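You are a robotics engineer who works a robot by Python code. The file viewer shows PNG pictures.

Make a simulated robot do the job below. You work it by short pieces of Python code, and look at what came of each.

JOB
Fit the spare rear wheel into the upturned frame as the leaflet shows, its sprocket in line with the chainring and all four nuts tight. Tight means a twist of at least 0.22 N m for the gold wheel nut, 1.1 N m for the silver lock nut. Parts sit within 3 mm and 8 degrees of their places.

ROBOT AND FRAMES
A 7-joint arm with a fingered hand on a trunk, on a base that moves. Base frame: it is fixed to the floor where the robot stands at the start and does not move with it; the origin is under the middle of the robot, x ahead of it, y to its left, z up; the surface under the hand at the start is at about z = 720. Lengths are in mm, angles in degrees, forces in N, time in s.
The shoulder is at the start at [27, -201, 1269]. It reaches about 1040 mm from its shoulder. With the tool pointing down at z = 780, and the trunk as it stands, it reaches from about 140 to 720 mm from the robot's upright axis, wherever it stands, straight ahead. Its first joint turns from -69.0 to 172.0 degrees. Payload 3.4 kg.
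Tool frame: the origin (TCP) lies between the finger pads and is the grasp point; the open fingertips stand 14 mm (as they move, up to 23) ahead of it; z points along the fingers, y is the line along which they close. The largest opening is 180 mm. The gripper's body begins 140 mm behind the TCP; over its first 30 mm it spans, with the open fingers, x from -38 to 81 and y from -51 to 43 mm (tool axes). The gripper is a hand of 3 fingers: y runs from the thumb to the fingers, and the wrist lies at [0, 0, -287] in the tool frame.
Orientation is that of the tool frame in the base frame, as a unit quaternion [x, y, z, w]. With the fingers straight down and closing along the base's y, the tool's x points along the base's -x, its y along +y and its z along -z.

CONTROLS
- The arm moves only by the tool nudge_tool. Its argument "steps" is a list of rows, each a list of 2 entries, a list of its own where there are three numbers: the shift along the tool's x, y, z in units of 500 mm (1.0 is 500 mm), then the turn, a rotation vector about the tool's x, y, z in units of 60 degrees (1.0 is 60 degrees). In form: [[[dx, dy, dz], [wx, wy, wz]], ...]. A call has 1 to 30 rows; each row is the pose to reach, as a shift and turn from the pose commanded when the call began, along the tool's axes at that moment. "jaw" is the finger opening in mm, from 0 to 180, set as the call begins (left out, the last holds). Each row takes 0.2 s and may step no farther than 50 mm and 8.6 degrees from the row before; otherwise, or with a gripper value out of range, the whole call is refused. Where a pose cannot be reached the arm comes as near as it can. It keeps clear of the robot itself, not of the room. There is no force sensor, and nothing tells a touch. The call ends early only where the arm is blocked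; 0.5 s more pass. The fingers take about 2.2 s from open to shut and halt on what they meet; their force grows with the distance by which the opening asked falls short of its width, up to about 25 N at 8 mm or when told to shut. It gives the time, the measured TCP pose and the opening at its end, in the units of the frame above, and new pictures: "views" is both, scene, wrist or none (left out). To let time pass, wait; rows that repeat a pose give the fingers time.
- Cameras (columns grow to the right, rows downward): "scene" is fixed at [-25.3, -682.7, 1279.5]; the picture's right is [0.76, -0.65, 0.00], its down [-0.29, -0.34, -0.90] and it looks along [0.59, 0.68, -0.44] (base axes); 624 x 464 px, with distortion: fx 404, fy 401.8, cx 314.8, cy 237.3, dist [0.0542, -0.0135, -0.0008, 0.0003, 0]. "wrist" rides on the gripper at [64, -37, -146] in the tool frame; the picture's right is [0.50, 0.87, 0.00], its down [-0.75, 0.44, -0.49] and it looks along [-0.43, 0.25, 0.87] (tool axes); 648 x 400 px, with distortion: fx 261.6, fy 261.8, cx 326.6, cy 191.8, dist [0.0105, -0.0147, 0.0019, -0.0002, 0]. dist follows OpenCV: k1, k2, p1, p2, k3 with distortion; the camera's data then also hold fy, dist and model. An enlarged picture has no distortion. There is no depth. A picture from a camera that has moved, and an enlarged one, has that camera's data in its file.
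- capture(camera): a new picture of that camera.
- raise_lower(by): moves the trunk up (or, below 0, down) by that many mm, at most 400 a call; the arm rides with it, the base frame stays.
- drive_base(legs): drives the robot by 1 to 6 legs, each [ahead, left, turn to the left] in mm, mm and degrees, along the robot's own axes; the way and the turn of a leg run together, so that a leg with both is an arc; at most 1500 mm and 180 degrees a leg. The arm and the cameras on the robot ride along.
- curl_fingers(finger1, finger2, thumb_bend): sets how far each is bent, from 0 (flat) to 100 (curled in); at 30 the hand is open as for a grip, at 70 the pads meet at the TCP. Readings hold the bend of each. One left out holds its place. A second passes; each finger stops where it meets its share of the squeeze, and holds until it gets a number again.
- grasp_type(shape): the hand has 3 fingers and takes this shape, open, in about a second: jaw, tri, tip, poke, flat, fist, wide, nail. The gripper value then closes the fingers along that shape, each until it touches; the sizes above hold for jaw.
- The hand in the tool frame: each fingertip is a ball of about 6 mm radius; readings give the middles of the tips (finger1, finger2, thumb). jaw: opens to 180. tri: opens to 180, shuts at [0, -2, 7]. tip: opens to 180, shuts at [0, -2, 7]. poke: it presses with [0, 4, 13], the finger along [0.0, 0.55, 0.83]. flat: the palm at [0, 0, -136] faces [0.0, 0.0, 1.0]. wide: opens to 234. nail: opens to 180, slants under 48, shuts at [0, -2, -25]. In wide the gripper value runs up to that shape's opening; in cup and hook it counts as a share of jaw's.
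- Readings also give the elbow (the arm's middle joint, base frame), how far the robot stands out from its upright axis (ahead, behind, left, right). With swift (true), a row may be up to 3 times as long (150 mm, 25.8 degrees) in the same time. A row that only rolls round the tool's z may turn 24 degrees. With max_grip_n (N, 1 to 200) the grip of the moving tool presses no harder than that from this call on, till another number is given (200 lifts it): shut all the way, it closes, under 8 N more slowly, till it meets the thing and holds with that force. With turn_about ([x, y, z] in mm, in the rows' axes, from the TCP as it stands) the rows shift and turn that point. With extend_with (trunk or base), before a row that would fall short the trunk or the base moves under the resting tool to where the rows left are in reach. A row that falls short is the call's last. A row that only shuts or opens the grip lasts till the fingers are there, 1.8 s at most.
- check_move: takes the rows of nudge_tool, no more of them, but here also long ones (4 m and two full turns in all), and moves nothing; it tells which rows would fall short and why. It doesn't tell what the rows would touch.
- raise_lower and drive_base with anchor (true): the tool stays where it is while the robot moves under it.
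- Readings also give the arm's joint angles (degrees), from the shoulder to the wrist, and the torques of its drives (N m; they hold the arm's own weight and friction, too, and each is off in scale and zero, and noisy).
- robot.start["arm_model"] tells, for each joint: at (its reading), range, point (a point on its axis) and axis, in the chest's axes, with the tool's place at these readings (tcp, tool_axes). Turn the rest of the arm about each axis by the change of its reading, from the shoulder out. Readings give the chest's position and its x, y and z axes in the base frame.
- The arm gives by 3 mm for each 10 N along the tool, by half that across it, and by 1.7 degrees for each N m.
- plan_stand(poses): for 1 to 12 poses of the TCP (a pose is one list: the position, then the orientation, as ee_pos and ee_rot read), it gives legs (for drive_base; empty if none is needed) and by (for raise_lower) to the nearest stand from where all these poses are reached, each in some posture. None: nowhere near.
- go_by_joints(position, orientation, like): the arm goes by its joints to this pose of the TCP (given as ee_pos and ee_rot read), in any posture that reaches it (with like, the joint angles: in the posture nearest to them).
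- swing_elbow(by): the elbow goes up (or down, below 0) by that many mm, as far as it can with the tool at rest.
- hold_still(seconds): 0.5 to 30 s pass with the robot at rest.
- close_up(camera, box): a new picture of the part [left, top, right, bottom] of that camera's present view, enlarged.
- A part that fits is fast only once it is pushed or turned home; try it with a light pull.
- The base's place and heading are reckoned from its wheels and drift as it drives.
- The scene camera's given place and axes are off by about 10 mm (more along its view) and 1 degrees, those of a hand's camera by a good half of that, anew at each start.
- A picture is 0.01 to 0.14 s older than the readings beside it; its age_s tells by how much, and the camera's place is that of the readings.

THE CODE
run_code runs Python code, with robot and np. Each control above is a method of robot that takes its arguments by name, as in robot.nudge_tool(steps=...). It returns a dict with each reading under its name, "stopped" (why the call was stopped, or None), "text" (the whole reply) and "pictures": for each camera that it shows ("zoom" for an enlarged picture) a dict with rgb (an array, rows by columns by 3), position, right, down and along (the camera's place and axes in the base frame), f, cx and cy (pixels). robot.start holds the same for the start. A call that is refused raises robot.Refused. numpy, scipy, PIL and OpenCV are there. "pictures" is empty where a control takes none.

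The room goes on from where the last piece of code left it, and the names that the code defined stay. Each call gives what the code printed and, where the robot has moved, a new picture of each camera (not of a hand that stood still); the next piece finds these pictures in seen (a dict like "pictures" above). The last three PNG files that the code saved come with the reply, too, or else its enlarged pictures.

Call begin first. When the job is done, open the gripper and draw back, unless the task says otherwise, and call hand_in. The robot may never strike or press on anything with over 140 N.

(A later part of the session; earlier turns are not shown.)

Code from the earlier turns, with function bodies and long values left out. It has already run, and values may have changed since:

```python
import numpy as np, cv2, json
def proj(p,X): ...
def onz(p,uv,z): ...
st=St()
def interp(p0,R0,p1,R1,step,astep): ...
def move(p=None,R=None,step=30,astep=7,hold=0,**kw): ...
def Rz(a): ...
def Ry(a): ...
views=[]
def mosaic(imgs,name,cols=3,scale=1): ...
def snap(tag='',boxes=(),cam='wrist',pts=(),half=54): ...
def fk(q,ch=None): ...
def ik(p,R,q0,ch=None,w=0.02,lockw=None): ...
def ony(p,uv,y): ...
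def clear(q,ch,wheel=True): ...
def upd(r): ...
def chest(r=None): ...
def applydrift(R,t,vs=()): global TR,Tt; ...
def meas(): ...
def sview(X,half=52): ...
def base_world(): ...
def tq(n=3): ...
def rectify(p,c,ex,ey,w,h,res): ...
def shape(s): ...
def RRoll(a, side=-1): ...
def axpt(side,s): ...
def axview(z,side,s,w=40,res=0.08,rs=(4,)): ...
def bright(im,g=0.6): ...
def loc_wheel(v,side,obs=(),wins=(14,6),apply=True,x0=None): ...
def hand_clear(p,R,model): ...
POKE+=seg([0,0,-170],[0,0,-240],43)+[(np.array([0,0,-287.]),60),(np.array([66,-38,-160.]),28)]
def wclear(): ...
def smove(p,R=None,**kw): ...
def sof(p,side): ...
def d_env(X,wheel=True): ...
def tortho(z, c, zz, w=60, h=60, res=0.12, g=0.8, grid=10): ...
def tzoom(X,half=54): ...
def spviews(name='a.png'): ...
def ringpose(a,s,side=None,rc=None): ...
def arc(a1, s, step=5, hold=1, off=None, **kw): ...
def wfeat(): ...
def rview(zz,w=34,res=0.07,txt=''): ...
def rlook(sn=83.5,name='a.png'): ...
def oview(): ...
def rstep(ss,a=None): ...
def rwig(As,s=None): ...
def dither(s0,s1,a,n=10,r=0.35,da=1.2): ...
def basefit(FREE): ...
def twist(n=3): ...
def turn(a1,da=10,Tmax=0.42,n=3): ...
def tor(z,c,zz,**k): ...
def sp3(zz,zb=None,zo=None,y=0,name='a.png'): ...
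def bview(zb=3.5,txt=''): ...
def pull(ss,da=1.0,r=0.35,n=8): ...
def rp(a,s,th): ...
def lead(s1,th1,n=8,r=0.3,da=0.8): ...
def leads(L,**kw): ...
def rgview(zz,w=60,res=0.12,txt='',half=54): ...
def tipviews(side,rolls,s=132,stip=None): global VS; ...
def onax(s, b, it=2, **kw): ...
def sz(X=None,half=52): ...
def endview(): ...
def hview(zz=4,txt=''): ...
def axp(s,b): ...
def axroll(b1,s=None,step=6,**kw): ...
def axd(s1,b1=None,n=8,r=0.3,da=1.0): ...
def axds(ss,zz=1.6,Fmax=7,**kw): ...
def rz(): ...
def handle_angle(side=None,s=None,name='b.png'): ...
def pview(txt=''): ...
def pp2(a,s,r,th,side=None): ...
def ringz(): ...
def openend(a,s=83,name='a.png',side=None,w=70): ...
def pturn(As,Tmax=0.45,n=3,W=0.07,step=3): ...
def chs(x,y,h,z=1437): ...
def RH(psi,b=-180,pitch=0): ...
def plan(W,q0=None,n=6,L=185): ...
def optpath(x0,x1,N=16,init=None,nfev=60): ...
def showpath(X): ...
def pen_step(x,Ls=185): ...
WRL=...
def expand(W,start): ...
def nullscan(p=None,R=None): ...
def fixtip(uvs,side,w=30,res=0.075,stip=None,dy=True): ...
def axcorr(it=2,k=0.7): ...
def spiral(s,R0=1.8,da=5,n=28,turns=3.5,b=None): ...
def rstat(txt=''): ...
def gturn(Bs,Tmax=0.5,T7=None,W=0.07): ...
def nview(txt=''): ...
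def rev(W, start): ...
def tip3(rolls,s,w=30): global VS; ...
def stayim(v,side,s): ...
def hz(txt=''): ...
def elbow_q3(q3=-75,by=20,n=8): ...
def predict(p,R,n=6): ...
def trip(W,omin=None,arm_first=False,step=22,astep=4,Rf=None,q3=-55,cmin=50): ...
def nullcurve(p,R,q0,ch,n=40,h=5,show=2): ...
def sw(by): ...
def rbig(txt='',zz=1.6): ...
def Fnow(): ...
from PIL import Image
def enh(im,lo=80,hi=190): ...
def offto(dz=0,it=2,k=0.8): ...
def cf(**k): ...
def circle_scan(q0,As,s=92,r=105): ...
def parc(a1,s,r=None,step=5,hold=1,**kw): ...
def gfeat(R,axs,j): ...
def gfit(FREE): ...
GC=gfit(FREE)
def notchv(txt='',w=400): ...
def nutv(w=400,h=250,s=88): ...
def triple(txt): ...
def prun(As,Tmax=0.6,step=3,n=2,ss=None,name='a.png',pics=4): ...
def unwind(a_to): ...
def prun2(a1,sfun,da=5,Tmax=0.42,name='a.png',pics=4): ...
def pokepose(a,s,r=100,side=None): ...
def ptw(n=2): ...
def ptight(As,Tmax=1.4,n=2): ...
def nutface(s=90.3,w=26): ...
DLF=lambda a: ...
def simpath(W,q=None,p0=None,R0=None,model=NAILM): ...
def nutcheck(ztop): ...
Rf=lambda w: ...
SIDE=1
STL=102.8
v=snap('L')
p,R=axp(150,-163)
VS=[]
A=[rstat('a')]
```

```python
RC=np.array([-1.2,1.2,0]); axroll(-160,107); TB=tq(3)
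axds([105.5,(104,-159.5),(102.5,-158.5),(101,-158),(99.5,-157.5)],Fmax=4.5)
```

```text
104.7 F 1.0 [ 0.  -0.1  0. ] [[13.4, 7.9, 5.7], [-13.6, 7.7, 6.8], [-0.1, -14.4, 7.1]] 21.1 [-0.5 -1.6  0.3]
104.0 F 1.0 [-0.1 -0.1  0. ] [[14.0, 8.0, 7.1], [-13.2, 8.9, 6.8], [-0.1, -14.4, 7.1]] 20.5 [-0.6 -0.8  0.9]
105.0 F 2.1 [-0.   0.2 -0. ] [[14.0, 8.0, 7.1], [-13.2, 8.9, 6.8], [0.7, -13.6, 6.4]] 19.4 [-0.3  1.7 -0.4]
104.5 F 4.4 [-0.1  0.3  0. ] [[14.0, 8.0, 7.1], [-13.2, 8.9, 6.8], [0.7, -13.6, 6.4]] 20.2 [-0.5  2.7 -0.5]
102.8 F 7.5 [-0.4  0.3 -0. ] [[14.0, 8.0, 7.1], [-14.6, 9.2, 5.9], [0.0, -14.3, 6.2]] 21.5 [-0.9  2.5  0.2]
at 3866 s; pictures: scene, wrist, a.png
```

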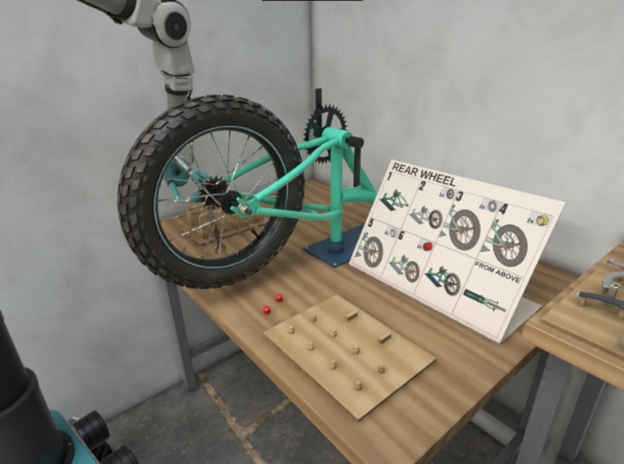

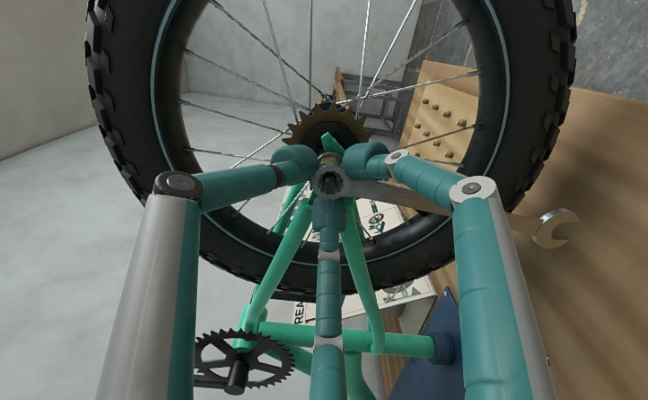

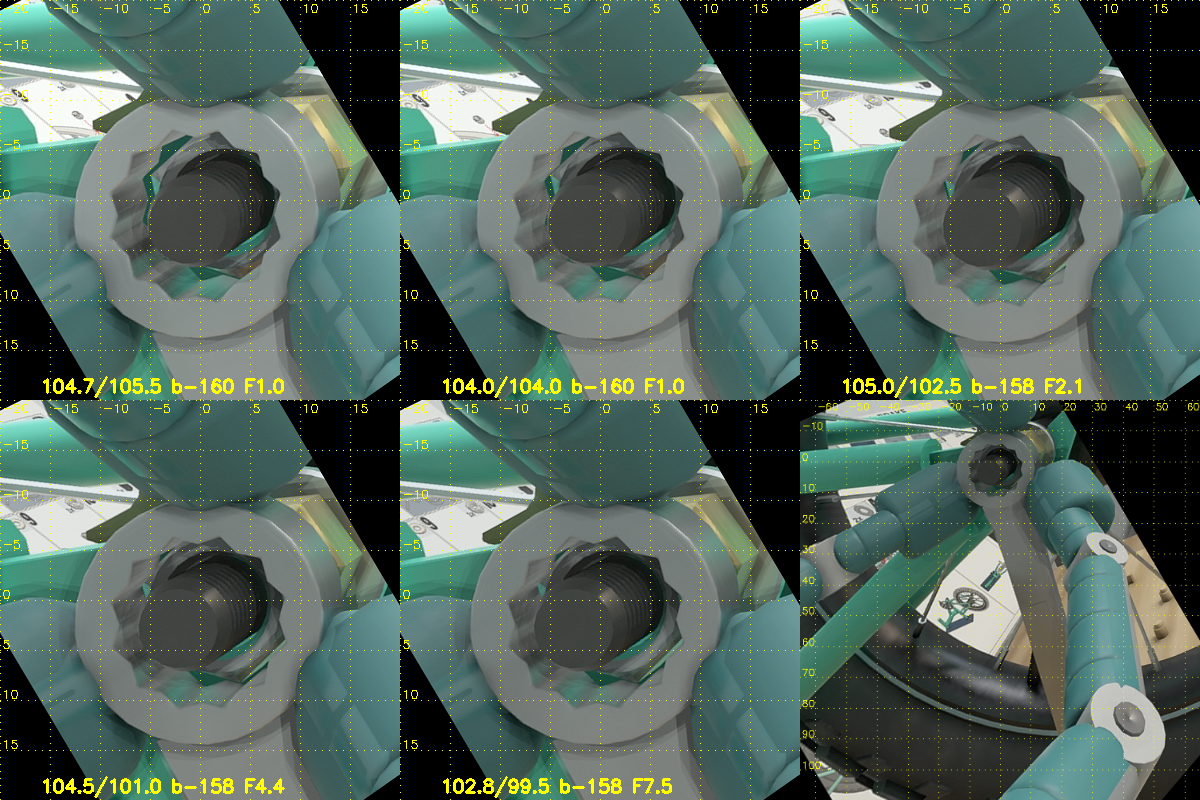

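```python
axroll(-157.5,102.5); rstat('a')
z=tzoom([0,0,8],26)
mosaic([bright(tortho(z,(0,1),1.6,24,24,0.035,0.6,5),0.8),bright(tortho(z,(0,1),8.6,24,24,0.035,0.6,5),0.8)],'a.png',2,1)
```

```text
a s 102.5 cmd 102.5 F 3.7 [-0.4  0.  -0. ] [-1.  -0.8  0.2] 21.5
at 3867 s; pictures: scene, wrist, a.png
```

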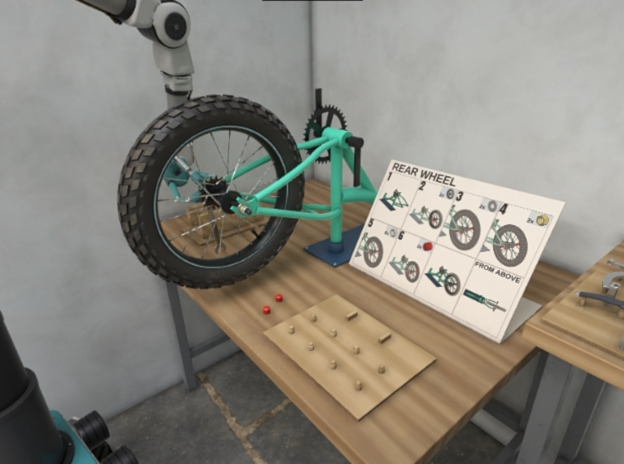

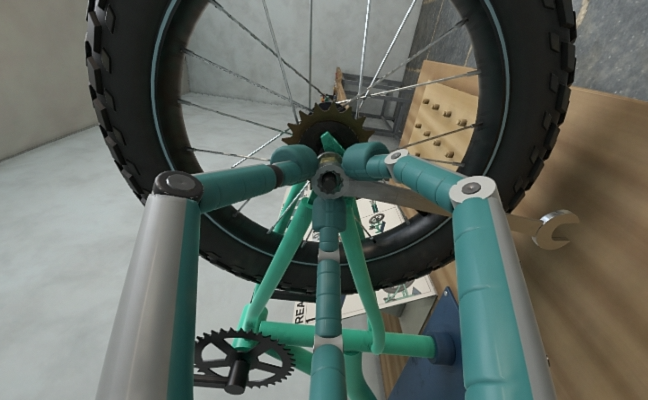

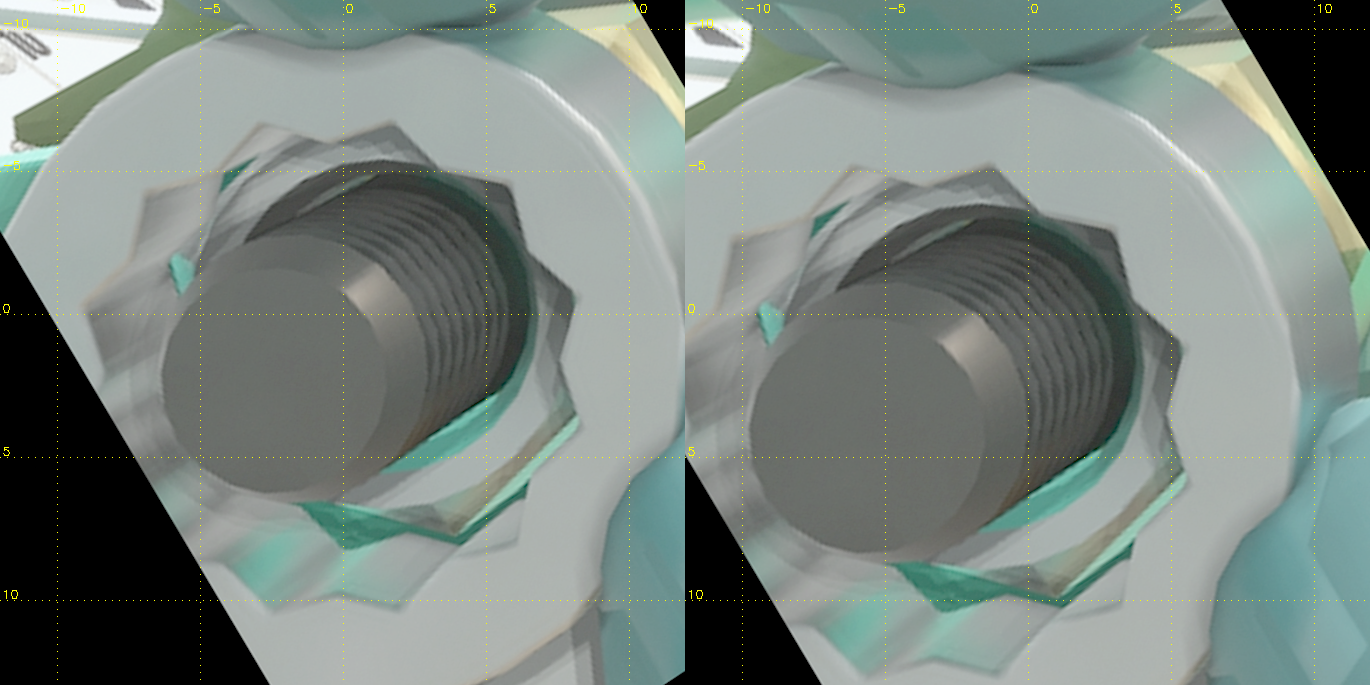

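```python
RC=np.array([-0.8,1.5,0])
spiral(102.3,R0=1.4,da=3,n=26,turns=3,b=-157); A=[rstat('sp1')]
if Fnow()<2.2:
    spiral(100.3,R0=0.8,da=2,n=16,turns=2); A.append(rstat('sp2'))
A.append(cv2.resize(hview(),(400,400))); mosaic(A,'a.png',3,1)
```

```text
sp1 s 102.9 cmd 102.3 F 0.6 [-0.1 -0.  -0. ] [-0.3 -0.2 -0.1] 19.8
sp2 s 99.8 cmd 100.3 F 1.0 [ 0.1 -0.1  0. ] [-1.  -1.3 -0.2] 19.7
at 3877 s; pictures: scene, wrist, a.png
```

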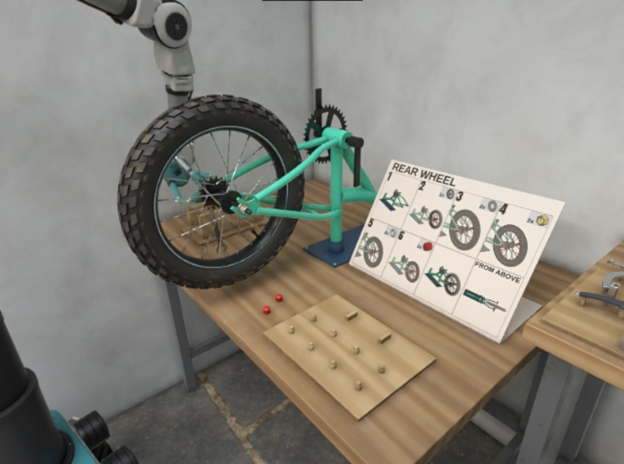

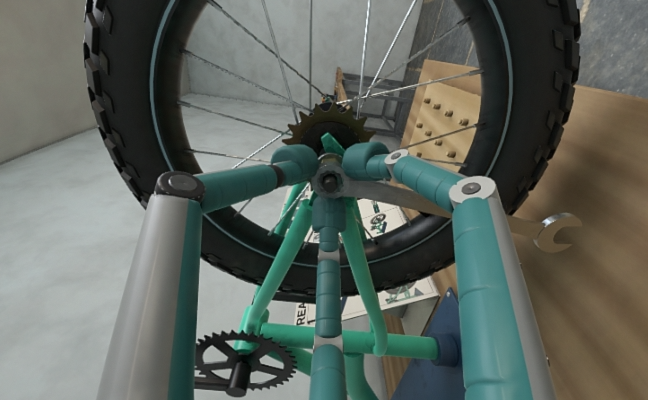

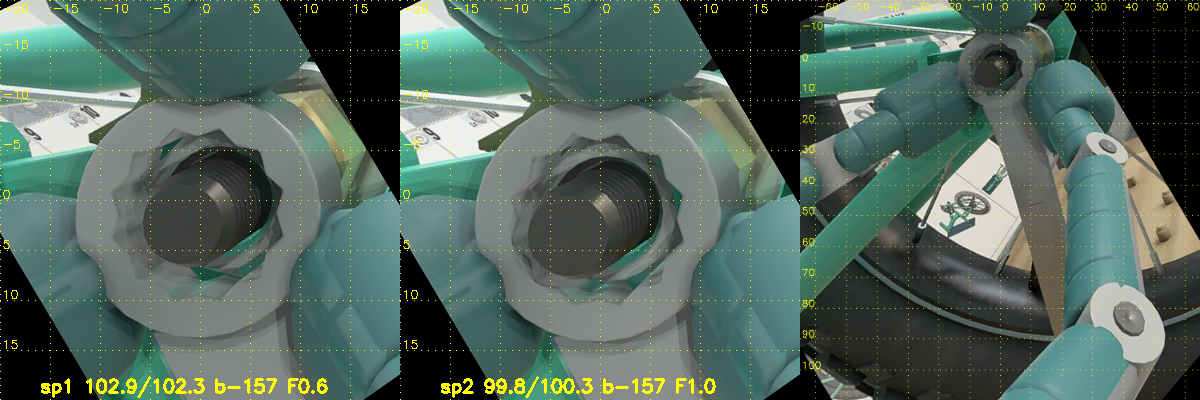

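```python
axds([99,97.8,96.8],Fmax=4.5,da=0.5)
mosaic([rbig(),cv2.resize(hview(),(654,654))],'b.png',2,1)
```

```text
99.5 F 1.5 [ 0.1  0.2 -0. ] [[14.0, 8.0, 7.1], [-14.0, 9.2, 7.9], [0.1, -14.3, 7.2]] 19.7 [-0.6 -0.3  1.1]
97.6 F 0.8 [-0.1  0.2  0. ] [[12.4, 8.2, 7.4], [-14.0, 9.2, 7.9], [0.1, -14.3, 7.2]] 19.9 [-0.5 -1.   0. ]
95.8 F 0.8 [-0. -0.  0.] [[14.4, 7.7, 7.4], [-14.0, 9.2, 7.9], [0.1, -14.3, 7.2]] 20.0 [-0.5 -1.8 -0.1]
at 3884 s; pictures: scene, wrist, a.png, b.png
```

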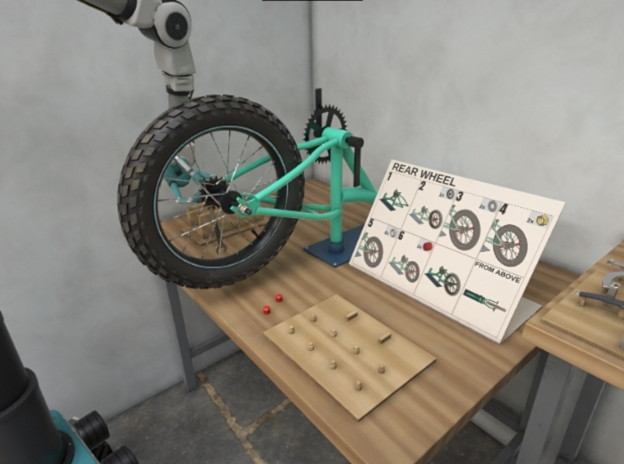

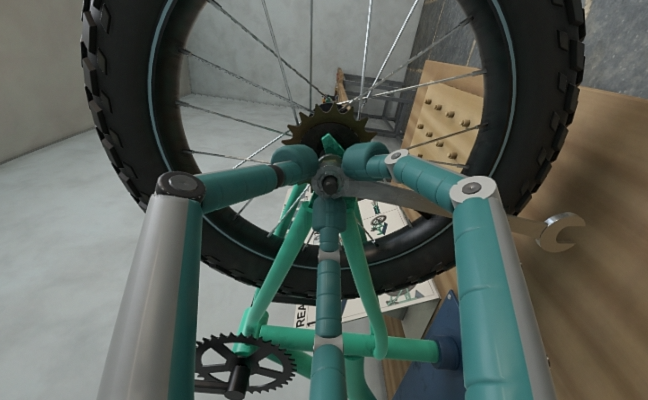

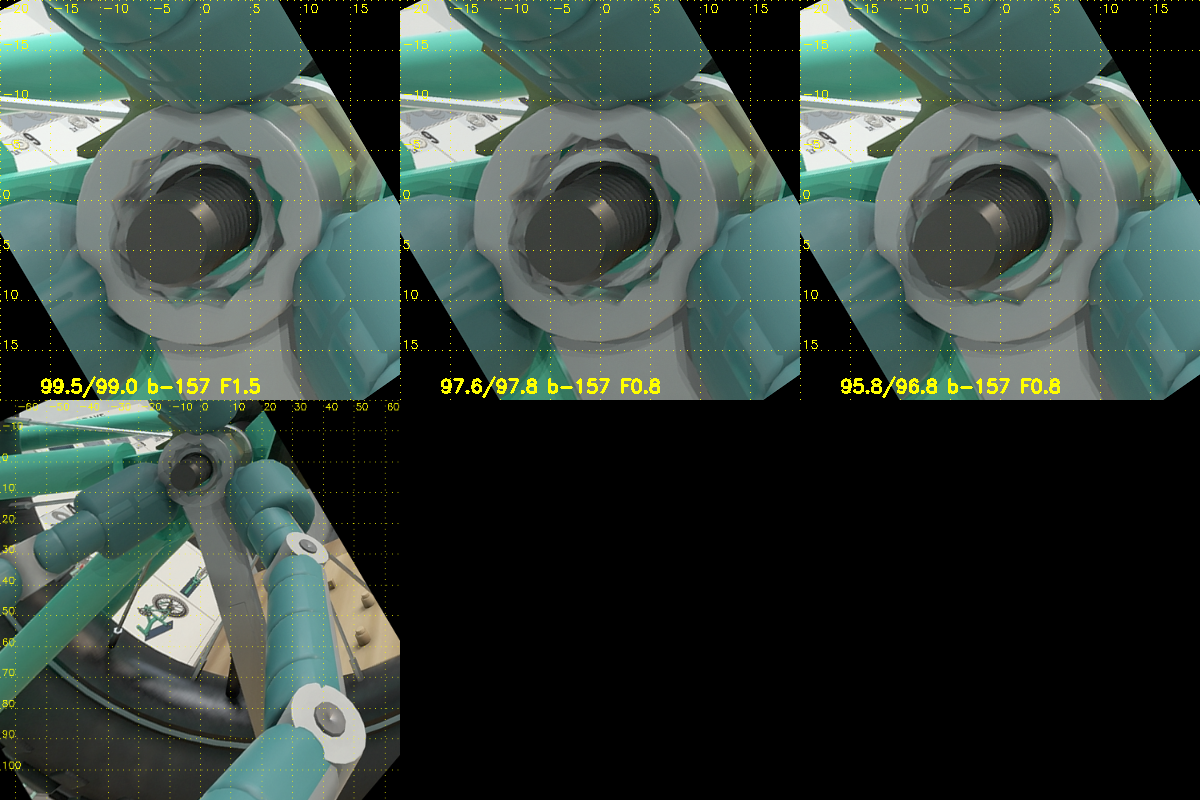

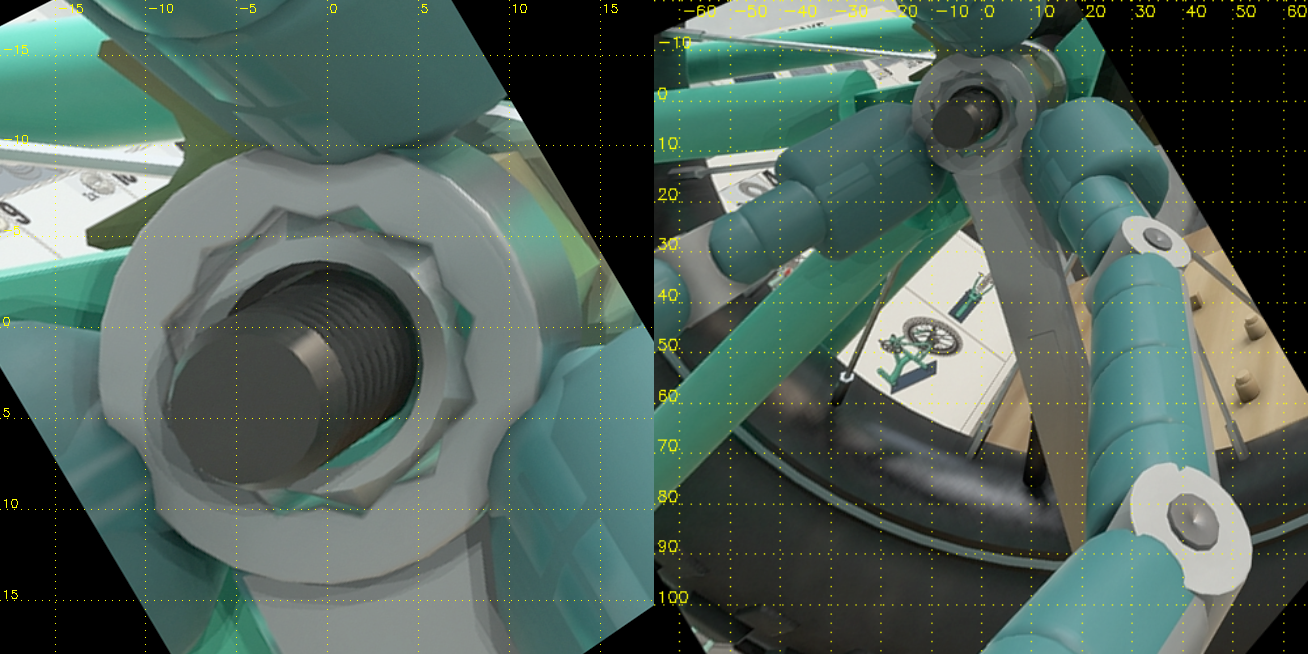

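```python
axd(95.8,da=0.5); a=rbig('in'); print(sof(meas()[0],1))
move(jaw=30,hold=4,verbose=False); move(jaw=50,hold=4,verbose=False); upd(robot.hold_still(seconds=1.5)); b=rbig('50')
mosaic([a,b],'a.png',2,1)
```

```text
95.8653296234327
at 3891 s; pictures: scene, wrist, a.png
```

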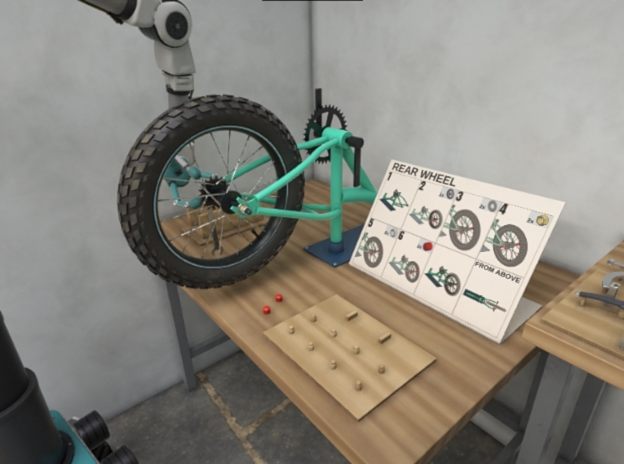

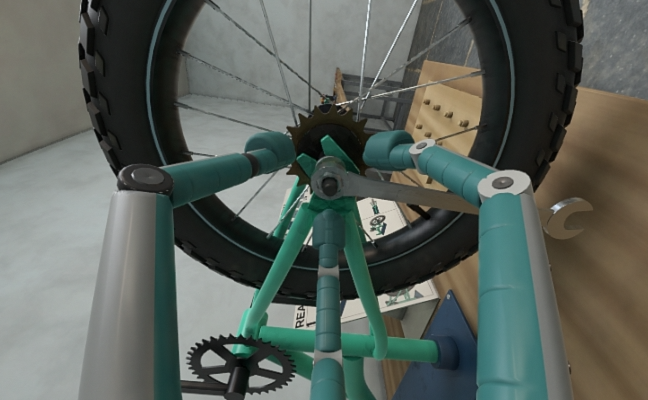

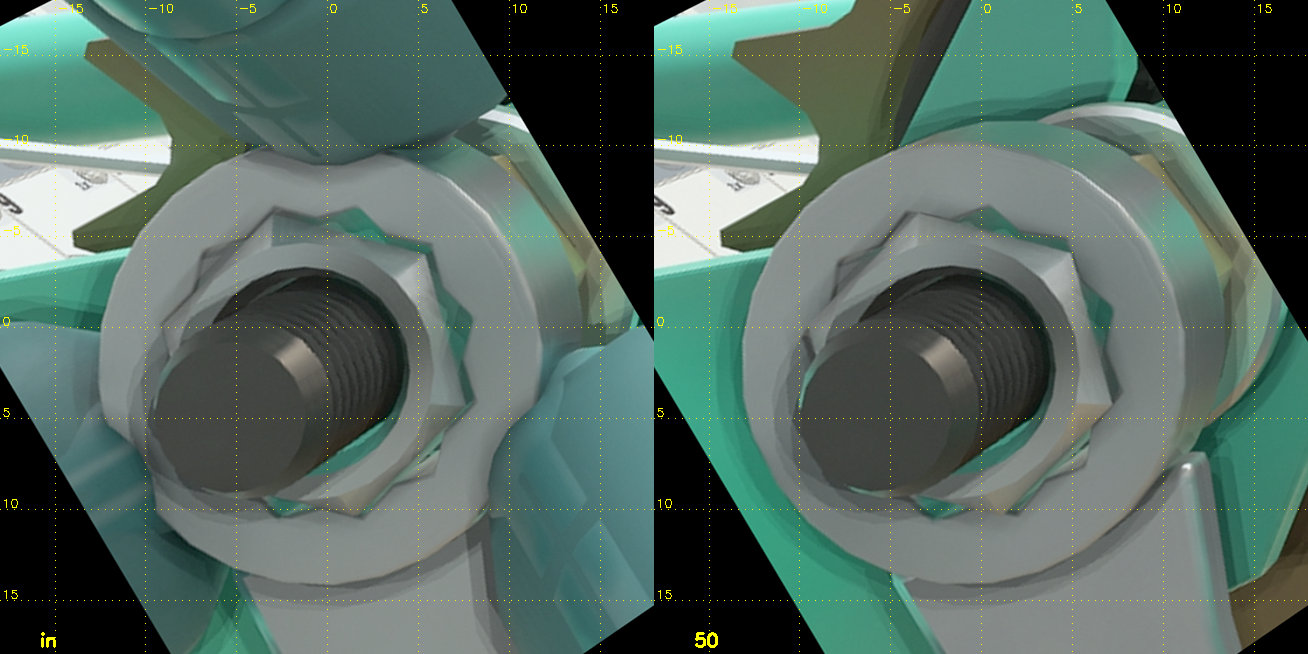

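```python
RC=np.zeros(3); axroll(-157,160,step=5); shape('poke')
NP=np.array([0,3.0,2.5]); ZN=2.5; st.off=np.array([0.3,0.5,-0.3])
def DLF(a): return float(np.interp(a,[-5,30,320,368],[22,0,0,-28]))
q=st.q.copy(); ch=chest()
for pp,RR in interp(st.cp,st.cR,*pokepose(25,125,105),10,5): q,e=ik(pp,RR,q,ch)
q25=q.copy()
for As,s in ((range(25,-11,-7),125),(range(25,371,5),125),(range(25,371,5),85)):
    q=q25.copy(); print('s',s)
    for a in As:
        p,R=pokepose(a,s,105); q,e=ik(p,R,q,ch); c=clear(q,ch); h=hand_clear(p,R,POKE)
        if a%30==0 or a in (As[-1],110): print(a,q.round(0).astype(int),'e%.1f'%e,round(c[0]),c[1],h['table'],h['stand'],h['tire'])
```

```text
s 125
-10 [  25   73  -95   87  -73  107 -150] e0.0 81 (3, 'wall') 207 183 109
s 125
30 [  23   64  -97   72  -74  105 -139] e0.0 81 (3, 'wall') 118 124 109
60 [  22   58 -100   58  -75  104 -118] e0.0 70 (3, 'stand') 64 70 109
90 [  22   56 -102   45  -75  104  -99] e0.0 21 (3, 'stand') 51 21 109
110 [  21   55 -104   39  -76  105  -85] e0.0 9 (3, 'stand') 45 0 108
120 [  21   56 -104   38  -76  105  -77] e0.0 14 (4, 'stand') 50 -28 108
150 [  23   62 -106   40  -77  105  -50] e0.0 49 (4, 'stand') 95 15 108
180 [  27   71 -106   51  -80  106  -18] e0.0 85 (3, 'wall') 175 94 107
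210 [  32   80 -106   64  -82  109   17] e0.0 85 (3, 'wall') 234 154 107
240 [  35   86 -104   78  -82  112   55] e0.0 84 (3, 'wall') 276 196 108
270 [  36   88 -103   88  -79  113   94] e0.0 83 (3, 'wall') 268 214 108
300 [  36   85 -103   93  -75  110  133] e0.0 82 (3, 'wall') 246 199 109
330 [  35   78 -105   92  -72  106  162] e0.0 81 (3, 'wall') 219 179 109
360 [  40   69 -116   84  -68  101  172] e0.0 81 (3, 'wall') 177 149 110
370 [  54   62 -140   81  -59   92  172] e0.0 54 (2, 'wall') 164 137 110
s 85
30 [  20   65  -98   76  -74  100 -137] e0.0 121 (3, 'wall') 118 124 77
60 [  19   60 -101   62  -74  100 -117] e0.0 70 (3, 'stand') 64 71 76
90 [  18   58 -103   50  -74  100  -97] e0.0 21 (3, 'stand') 51 21 76
110 [  18   58 -104   45  -75  100  -82] e0.0 9 (3, 'stand') 45 9 75
120 [  18   59 -105   43  -75  100  -75] e0.0 14 (4, 'stand') 50 8 75
150 [  20   64 -106   45  -76  101  -48] e0.0 49 (4, 'stand') 95 29 75
180 [  24   73 -107   55  -78  102  -17] e0.0 100 (4, 'stand') 175 100 74
210 [  28   82 -106   68  -81  104   18] e0.0 108 (4, 'frame') 234 154 74
240 [  30   88 -104   81  -81  107   56] e0.0 109 (4, 'frame') 276 196 75
270 [  32   90 -103   91  -79  108   95] e0.0 111 (4, 'frame') 268 216 75
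300 [  31   87 -104   97  -76  106  133] e0.0 113 (4, 'frame') 246 216 76
330 [  30   80 -105   95  -73  102  162] e0.0 121 (3, 'wall') 219 198 77
360 [  43   70 -125   88  -67   94  172] e0.0 98 (2, 'wall') 177 169 77
370 [  55   62 -146   85  -57   86  172] e0.0 55 (2, 'wall') 164 155 77
at 3895 s; pictures: scene, wrist
```

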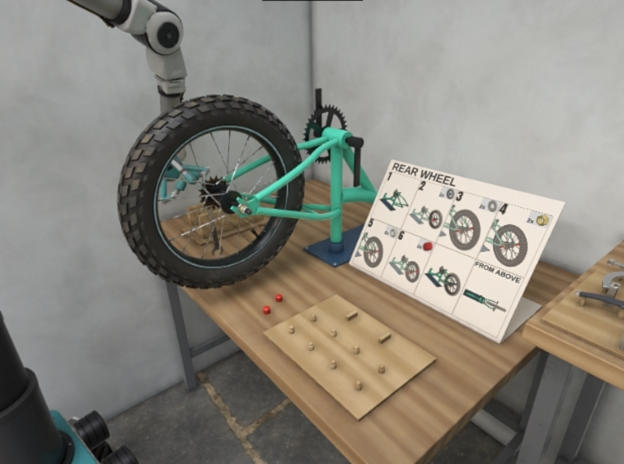

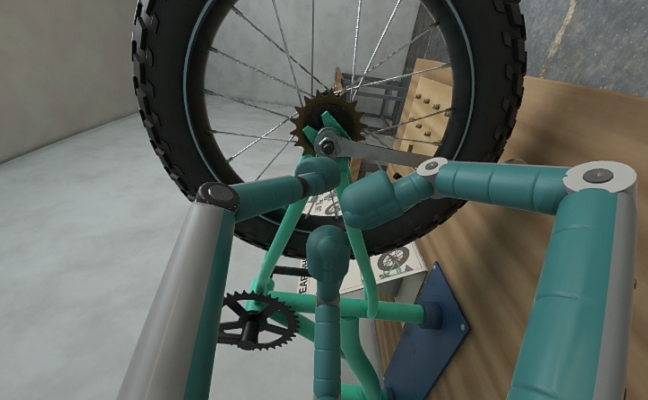

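```python
def DLF(a): return float(np.interp(a,[-28,15,305,346],[28,0,0,-25]))
def TL(a): return float(np.interp(a,[45,85,130,165],[0,9,9,0])) if SIDE>0 else 0.
def RRf(a): return float(np.interp(a,[45,85,125,160],[0,-10,-10,0])) if SIDE>0 else 0.
def pokepose(a,s,r=100,side=None):
    side=SIDE if side is None else side; R0=RRoll(a+180,side); R=R0@Ry(TL(a))@Rz(DLF(a))
    return axpt(side,s)+R0@np.array([r+RRf(a),-6,0])-R@NP+st.off,R
def ptw(n=2):
    T=tq(n)[4:]; pp,RR,pts,axs=fk(st.q,chest())
    T=T-np.array([gfeat(st.R,axs,j)@GC[j-4] for j in (4,5,6)])
    r=(pp+RR@NP-pts[5])/1000; R0=RR@Rz(-DLF(st.a))@Ry(-TL(st.a))
    A=np.array([[axs[j]@np.cross(r,R0[:,0]),axs[j]@np.cross(r,R0[:,1]),axs[j]@R0[:,2]] for j in (4,5,6)])
    Fx,Fy,M=np.linalg.solve(A,T); gw=0.07*float(np.cross(-RRoll(st.a,SIDE)[:,0],[0,0,-1])@RRoll(st.a,SIDE)[:,2])
    return (st.rr+RRf(st.a))/1000*Fy+gw,Fx,Fy,M
for As,s in ((range(25,-29,-4),115),(range(25,347,3),115),(range(25,347,3),85)):
    q=q25.copy(); print('s',s)
    for a in As:
        p,R=pokepose(a,s,105); q,e=ik(p,R,q,ch); c=clear(q,ch); h=hand_clear(p,R,POKE)
        if (a-25)%15==0 and (60<a<170 or a>300) or a==As[-1]: print(a,q.round(0).astype(int),'e%.1f'%e,round(c[0]),c[1],h['table'],h['stand'],h['tire'])
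```

```text
s 115
-27 [  25   78  -95   92  -74  107 -161] e0.0 91 (3, 'wall') 246 197 100
s 115
70 [  22   63  -99   62  -74   98 -109] e0.0 63 (4, 'stand') 71 69 104
85 [  22   66 -100   63  -76   95  -96] e0.0 56 (4, 'stand') 80 60 106
100 [  23   66 -101   61  -78   95  -83] e0.0 47 (4, 'stand') 81 43 106
115 [  24   66 -102   59  -80   96  -71] e0.0 45 (4, 'stand') 80 11 105
130 [  24   67 -103   58  -82   97  -58] e0.0 49 (4, 'stand') 87 7 104
145 [  24   65 -104   51  -81  101  -49] e0.0 53 (4, 'stand') 96 16 101
160 [  23   66 -105   46  -79  104  -38] e0.0 66 (4, 'stand') 120 40 99
310 [  33   83 -103   94  -74  108  142] e0.0 91 (3, 'wall') 238 198 100
325 [  33   80 -103   93  -73  106  150] e0.0 91 (3, 'wall') 220 190 101
340 [  32   76 -104   91  -72  104  157] e0.0 91 (3, 'wall') 199 178 101
346 [  31   74 -104   89  -72  104  159] e0.0 91 (3, 'wall') 190 172 101
s 85
70 [  19   65 -100   65  -74   95 -108] e0.0 65 (4, 'stand') 71 69 80
85 [  20   67 -100   66  -76   92  -95] e0.0 60 (4, 'stand') 80 72 83
100 [  20   67 -101   64  -77   92  -82] e0.0 51 (4, 'stand') 81 48 82
115 [  21   68 -103   62  -79   92  -69] e0.0 49 (4, 'stand') 80 20 82
130 [  22   68 -104   61  -81   94  -57] e0.0 53 (4, 'stand') 87 16 81
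145 [  21   67 -105   54  -80   97  -47] e0.0 55 (4, 'stand') 96 26 78
160 [  21   68 -105   50  -78  101  -37] e0.0 66 (4, 'stand') 120 49 75
310 [  30   85 -103   97  -75  105  142] e0.0 116 (4, 'frame') 238 212 76
325 [  29   81 -103   96  -74  103  150] e0.0 121 (3, 'wall') 220 204 77
340 [  29   77 -104   93  -73  101  157] e0.0 121 (3, 'wall') 199 192 77
346 [  28   75 -104   92  -73  101  159] e0.0 121 (3, 'wall') 190 186 77
at 3895 s; pictures: none, as the robot has not moved
```

```python
c=sview(np.array([500,420,760]),45); im=bright(c['rgb'],0.7).copy()
im=cv2.resize(im,None,fx=2,fy=2)
def ln(a,b,col):
    u=proj(c,np.array(a,float))*2; w=proj(c,np.array(b,float))*2; cv2.line(im,tuple(u.astype(int)),tuple(w.astype(int)),col,1,cv2.LINE_AA)
for z,col in ((729.5,(255,255,0)),(800,(255,0,0))):
    for a,b in (((405,360),(680,360)),((405,360),(405,500)),((405,500),(680,500))): ln((*a,z),(*b,z),col)
Image.fromarray(im).save('a.png')
cands=[(i,w['tag']) for i,w in enumerate(views) if w['cam']=='wrist' and (lambda u,d:(d>50 and 30<u[0]<620 and 20<u[1]<380))(proj(w['c'],np.array([450,400,770.])),(np.array([450,400,770.])-w['c']['position'])@np.array(w['c']['along'])) and np.linalg.norm(np.array([450,400,770.])-w['c']['position'])<450]
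print(cands)
```

```text
[(74, 'search'), (83, 'g1d'), (88, 'wB')]
at 3895 s; pictures: a.png
```

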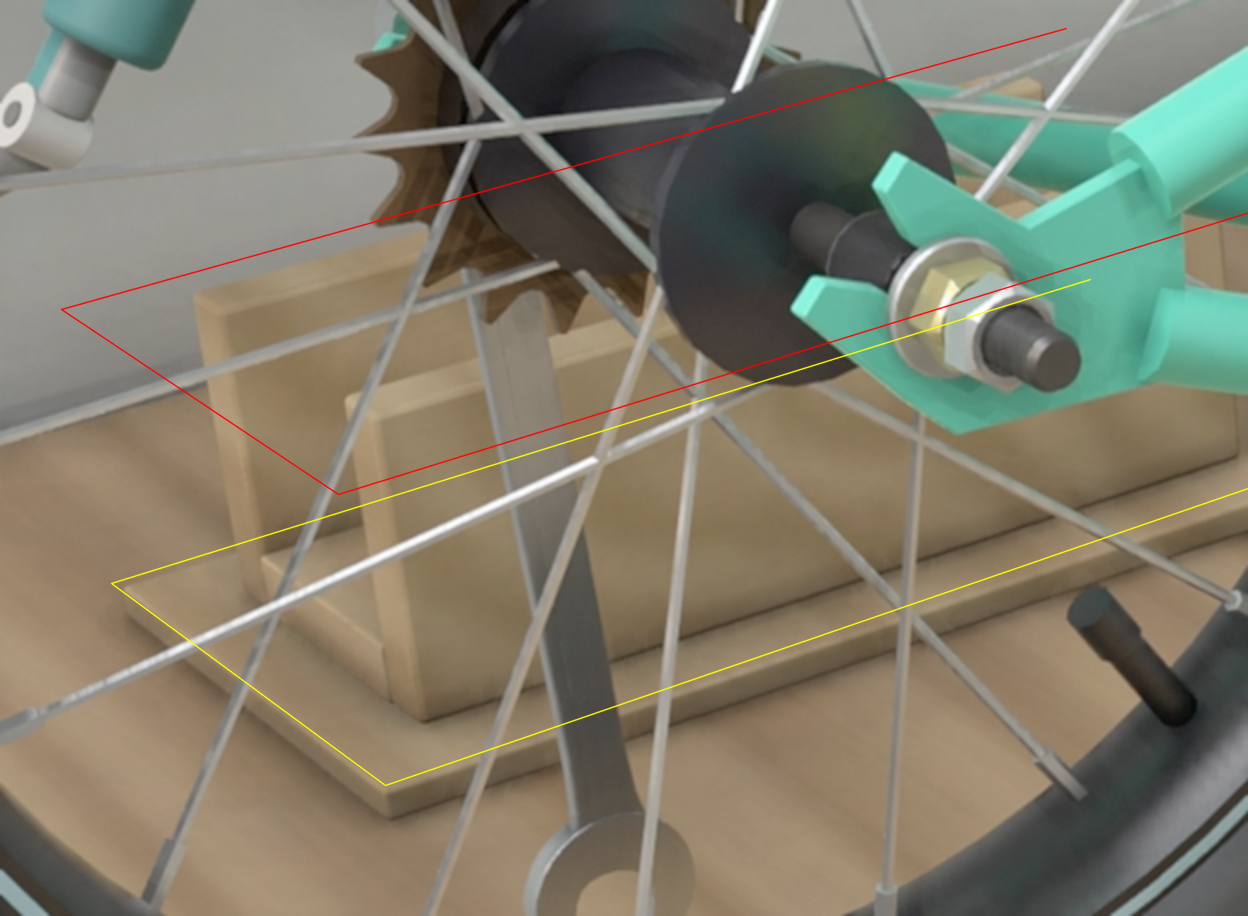

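```python
B=onz(c,np.array([425,722])/2,729.5); print(B)
print(ony(c,np.array([372,418])/2,B[1]))
B2=onz(c,np.array([265,600])/2,729.5); print(B2, ony(c,np.array([216,312])/2,B2[1]))
print(onz(c,np.array([386,790])/2,729.5), onz(c,np.array([1237,455])/2,729.5))
```

```text
[425.9 382.3 729.5]
[424.8 382.3 804.6]
[427.9 466.5 729.5] [427.9 466.5 802.9]
[404.  357.9 729.5] [643.7 378.4 729.5]
at 3895 s; pictures: none, as the robot has not moved
```

```python
_denv2=d_env
def d_env(X,wheel=True):
    d=_denv2(X,wheel); X=np.atleast_2d(X)
    box=lambda lo,hi: np.linalg.norm(np.maximum(np.maximum(np.array(lo)-X,X-np.array(hi)),0),axis=1)
    d['stand']=np.minimum(box([423,379,720],[648,482,807]),box([402,357,720],[682,502,731])); return d
for As,s in ((range(25,347,3),115),(range(25,347,3),85)):
    q=q25.copy(); w=[]
    for a in As:
        p,R=pokepose(a,s,105); q,e=ik(p,R,q,ch); w.append((a,round(clear(q,ch)[0]),hand_clear(p,R,POKE)['stand']))
    w=np.array(w); print(s,w[w[:,1].argmin()],w[w[:,2].argmin()])
smove(*pokepose(25,120,105),step=15,astep=5,hold=1); st.a,st.s,st.rr=25,120,105
parc(-30,116,step=6)
FREEL=[]
for a in list(range(-15,341,15))+[346]:
    parc(a,113,step=5,hold=2); f=wfeat(); f['err']=meas()[0]-st.cp+st.off; FREEL.append(f); c=clear(st.q,chest())
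    if a%30==0 or a>330: print(a,st.q.round(0),round(c[0]),c[1],f['T'][4:].round(2),f['err'].round(1))
    if c[0]<30 or st.q[6]>169: print('stop'); break
GCR=GC; GC=gfit(FREEL); print(np.mean([f['err'] for f in FREEL],0))
```

```text
115 [136  45   7] [130  47   5]
85 [139  47  30] [130  51  27]
t=3898 p [259.7 201.4 937.5] err [-0.7 -0.7  4.6] werr [-0.16, -0.08, 0.29] open 0.0 q [  22.6   65.5  -96.3   76.4  -74.4  104.1 -140.7]
  clear 88 (3, 'wall') elbow [ 375.  395. 1261.]
0 [  22.   72.  -94.   86.  -74.  104. -151.] 96 (3, 'wall') [0.2 0.5 0.3] [ 0.7 -1.1  1.2]
30 [  22.   65.  -98.   75.  -74.  103. -137.] 97 (3, 'wall') [0.1 0.6 0.3] [ 1.  -1.3  0.2]
60 [  21.   63.  -98.   65.  -74.  100. -116.] 88 (4, 'stand') [0.  0.6 0.3] [ 0.8 -0.8  0.2]
90 [ 21.  67. -99.  64. -77.  95. -91.] 62 (4, 'stand') [-0.1  0.6  0.3] [-0.3 -1.8 -0.5]
120 [  22.   68. -100.   61.  -82.   96.  -65.] 50 (4, 'stand') [-0.1  0.6  0.3] [0.2 0.3 0.5]
150 [  22.   66. -102.   51.  -82.  102.  -44.] 50 (4, 'stand') [-0.2  0.6  0.3] [ 0.1  0.2 -1.5]
180 [  23.   72. -102.   54.  -81.  106.  -17.] 93 (3, 'stand') [-0.2  0.6  0.4] [-1.   2.3 -1.6]
210 [  26.   81. -100.   67.  -82.  108.   19.] 101 (3, 'wall') [-0.1  0.5  0.3] [ 0.2 -0.2 -0.8]
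240 [ 28.  88. -98.  80. -82. 111.  56.] 99 (3, 'wall') [0.1 0.6 0.3] [ 0.4  1.5 -0.1]
270 [ 28.  89. -96.  91. -79. 111.  96.] 99 (3, 'wall') [0.2 0.6 0.3] [-1.1  0.2 -0.3]
300 [ 27.  86. -96.  96. -76. 109. 134.] 98 (3, 'wall') [0.3 0.5 0.3] [-1.5  0.7  0.8]
330 [ 26.  79. -96.  94. -74. 107. 154.] 95 (3, 'wall') [0.3 0.5 0.3] [0.2 2.8 0.8]
346 [ 25.  75. -96.  91. -74. 105. 160.] 96 (3, 'wall') [0.3 0.5 0.3] [0.5 1.3 0.1]
4 [ 0.  -0.2 -0.3 -0.6] 0.033
5 [-1.  -0.  -0.6 -1.6] 0.03
6 [ 0.3 -0.  -0.  -0.1] 0.017
[-0.   0.3 -0.1]
at 3944 s; pictures: scene, wrist
```

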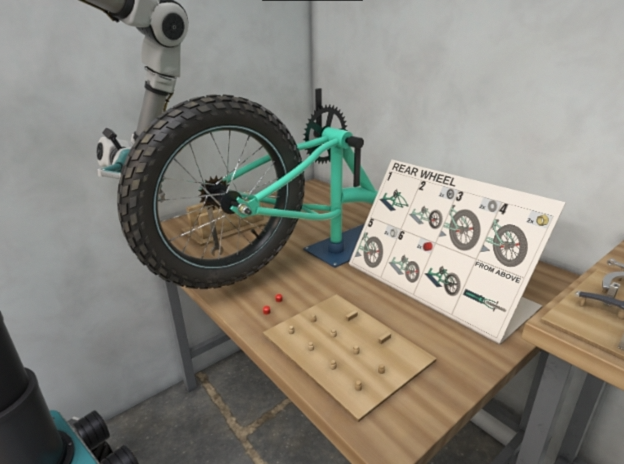

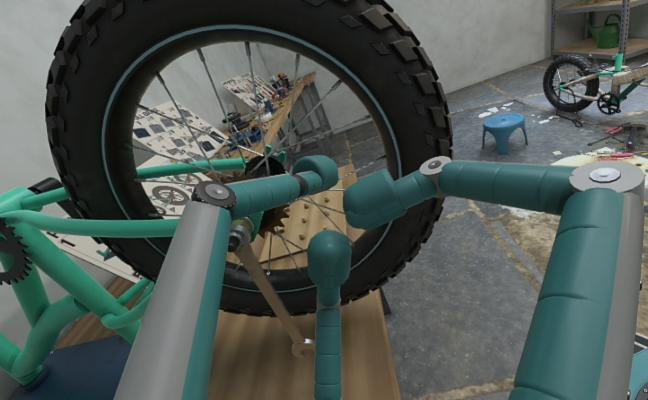

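```python
c2=sview(np.array([500,420,760]),45)
mosaic([bright(c['rgb'],0.7) if 0 else bright(c2['rgb'],0.7), np.clip(np.abs(c2['rgb'].astype(int)-cv2.resize(im,None,fx=0.5,fy=0.5)[...,:3].astype(int)*0-c2['rgb'].astype(int))*4,0,255).astype(np.uint8)][:1],'b.png',1,2)
parc(300,118,r=65,step=8,hold=0); parc(100,118,r=65,step=8,hold=0); parc(76,118,r=105,step=4,hold=2); print(st.q.round(0))
def openw(a,s,w=70):
    R0=RRoll(a,SIDE); X=axpt(SIDE,s)-R0[:,0]*168; v=snap('o',pts=[X],half=70); views.pop(); z=v['zc'][0]
    im=bright(rectify(z,X,R0[:,0],R0[:,1],w,w,0.14),0.7).copy()
    for k in range(-30,31,10):
        i=int((k+w/2)/0.14); im[i,::6]=(255,255,0); im[::6,i]=(255,255,0)
    d=R0.T@(X-np.array(z['position'])); print('shift per mm deeper',(-d[:2]/d[2]).round(2),'dist',round(d[2])); return im
openend(93,91.5,'a.png')
```

```text
[  17.   65.  -91.   64.  -78.   99. -102.]
shift per mm deeper [0.2 0.5]
shift per mm deeper [-0.6 -0.4]
at 3954 s; pictures: scene, wrist, b.png, a.png
```

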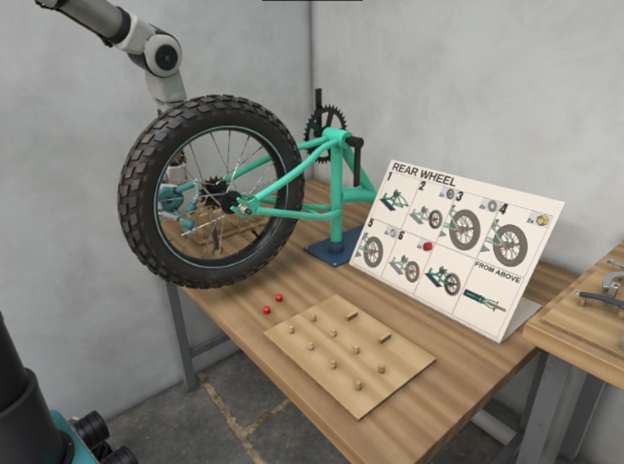

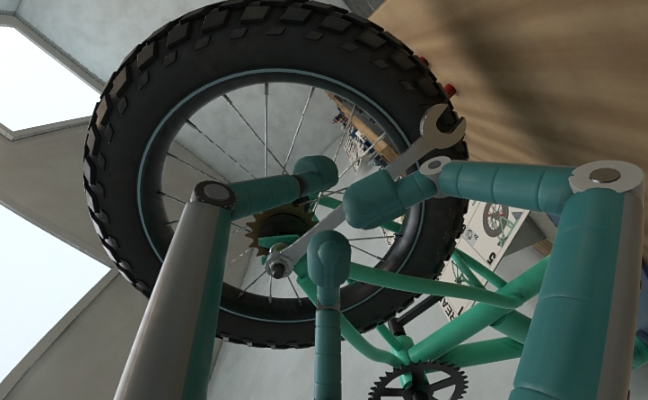

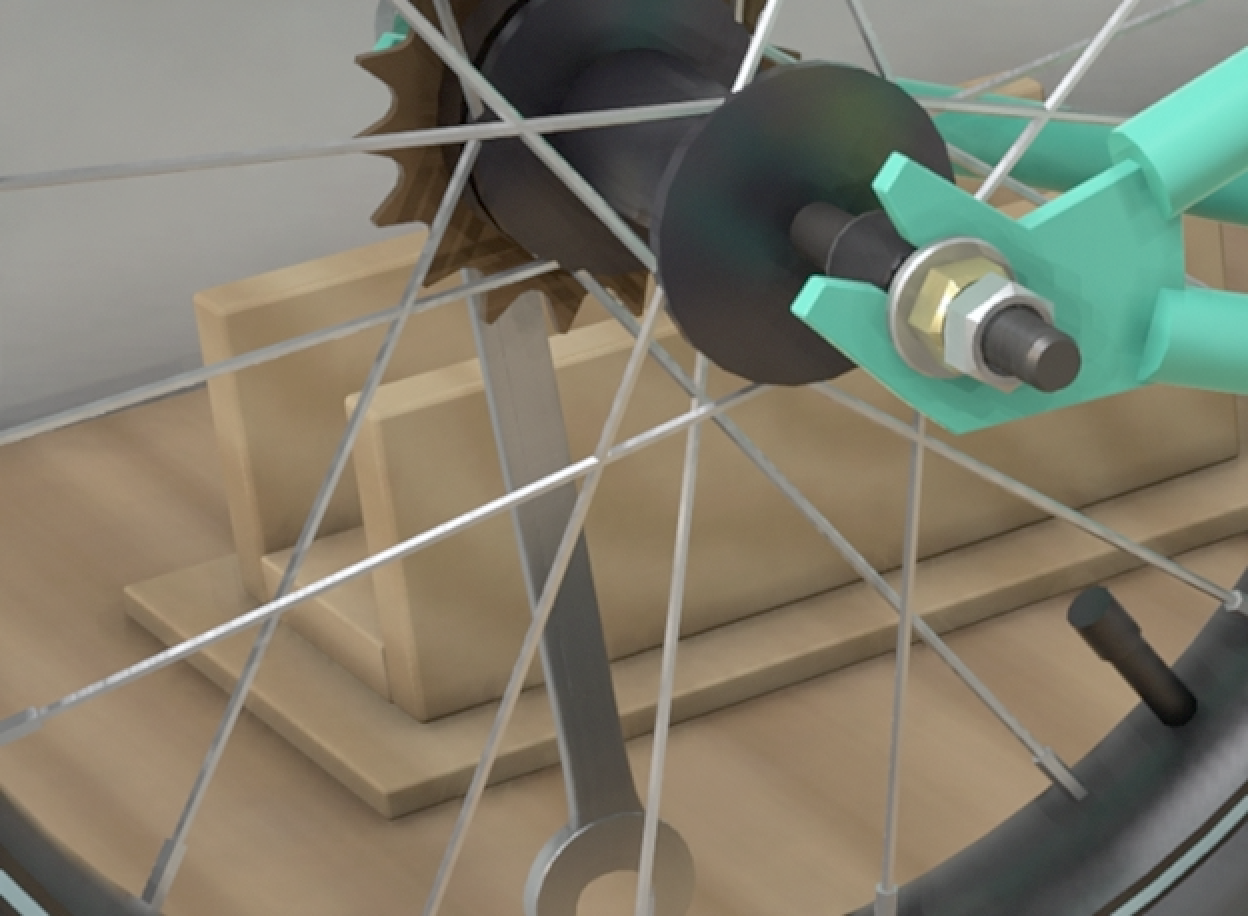

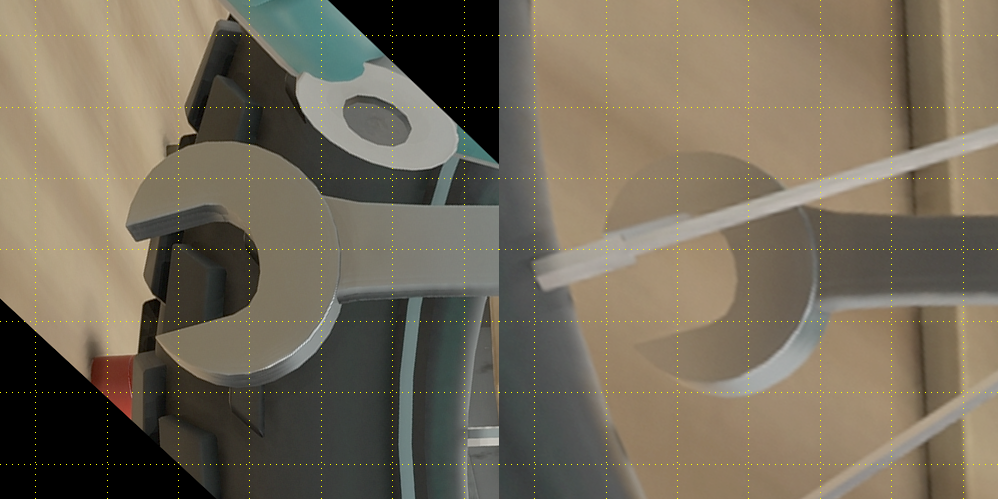

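```python
parc(81,89.5); parc(87,89.5,step=2,hold=2); A=[triple('87')]
cf(finger1=81,finger2=81); cf(finger1=81,finger2=81); A.append(triple('c2')); print(np.round(ptw(),2)); mosaic(A,'b.png',2,1)
prun([93,98,103,107,111,116,122,130],ss=[89.3]*8,Tmax=0.4)
```

```text
{'finger1': 81, 'finger2': 81} [[4.8, 1.3, -18.8], [-4.3, 1.2, -19.1], [0.5, -0.2, 7.0]] [74.0, 74.0, 70.0]
{'finger1': 81, 'finger2': 81} [[5.1, -0.2, -6.7], [-4.6, 0.4, -6.7], [-0.2, -3.1, 7.9]] [72.0, 73.0, 70.0]
[-0.   0.1 -0.2 -0. ]
a 93 T -0.01 Fx 0.0 Fy -0.1 M -0.01 s 90.4 q7 -87 clr 63 th [-0.2 -3.1  7.9] fz [-6.7 -6.7]
a 98 T -0.01 Fx 0.0 Fy -0.0 M -0.03 s 90.2 q7 -83 clr 60 th [-0.2 -3.1  7.9] fz [-6.7 -6.7]
a 103 T 0.00 Fx 0.1 Fy 0.2 M 0.01 s 89.9 q7 -78 clr 58 th [-0.2 -3.1  7.9] fz [-6.7 -6.7]
a 107 T 0.15 Fx 0.8 Fy 1.8 M 0.02 s 90.0 q7 -75 clr 54 th [-1.5 -3.8  8.3] fz [-6.7 -6.9]
a 111 T 0.17 Fx 0.8 Fy 2.0 M -0.04 s 89.5 q7 -72 clr 53 th [-1.5 -3.8  8.3] fz [-7.6 -6.9]
a 116 T 0.18 Fx 0.3 Fy 2.2 M -0.01 s 89.9 q7 -68 clr 53 th [-1.5 -3.8  8.3] fz [-7.6 -6.9]
a 122 T 0.24 Fx 0.1 Fy 2.9 M -0.04 s 89.5 q7 -62 clr 54 th [ 0.1 -5.3  8.8] fz [-7.6 -6.9]
a 130 T 0.22 Fx 2.1 Fy 2.8 M 0.02 s 89.0 q7 -56 clr 54 th [ 0.1 -5.3  8.8] fz [-7.6 -6.9]
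at 3976 s; pictures: scene, wrist, b.png, a.png
```

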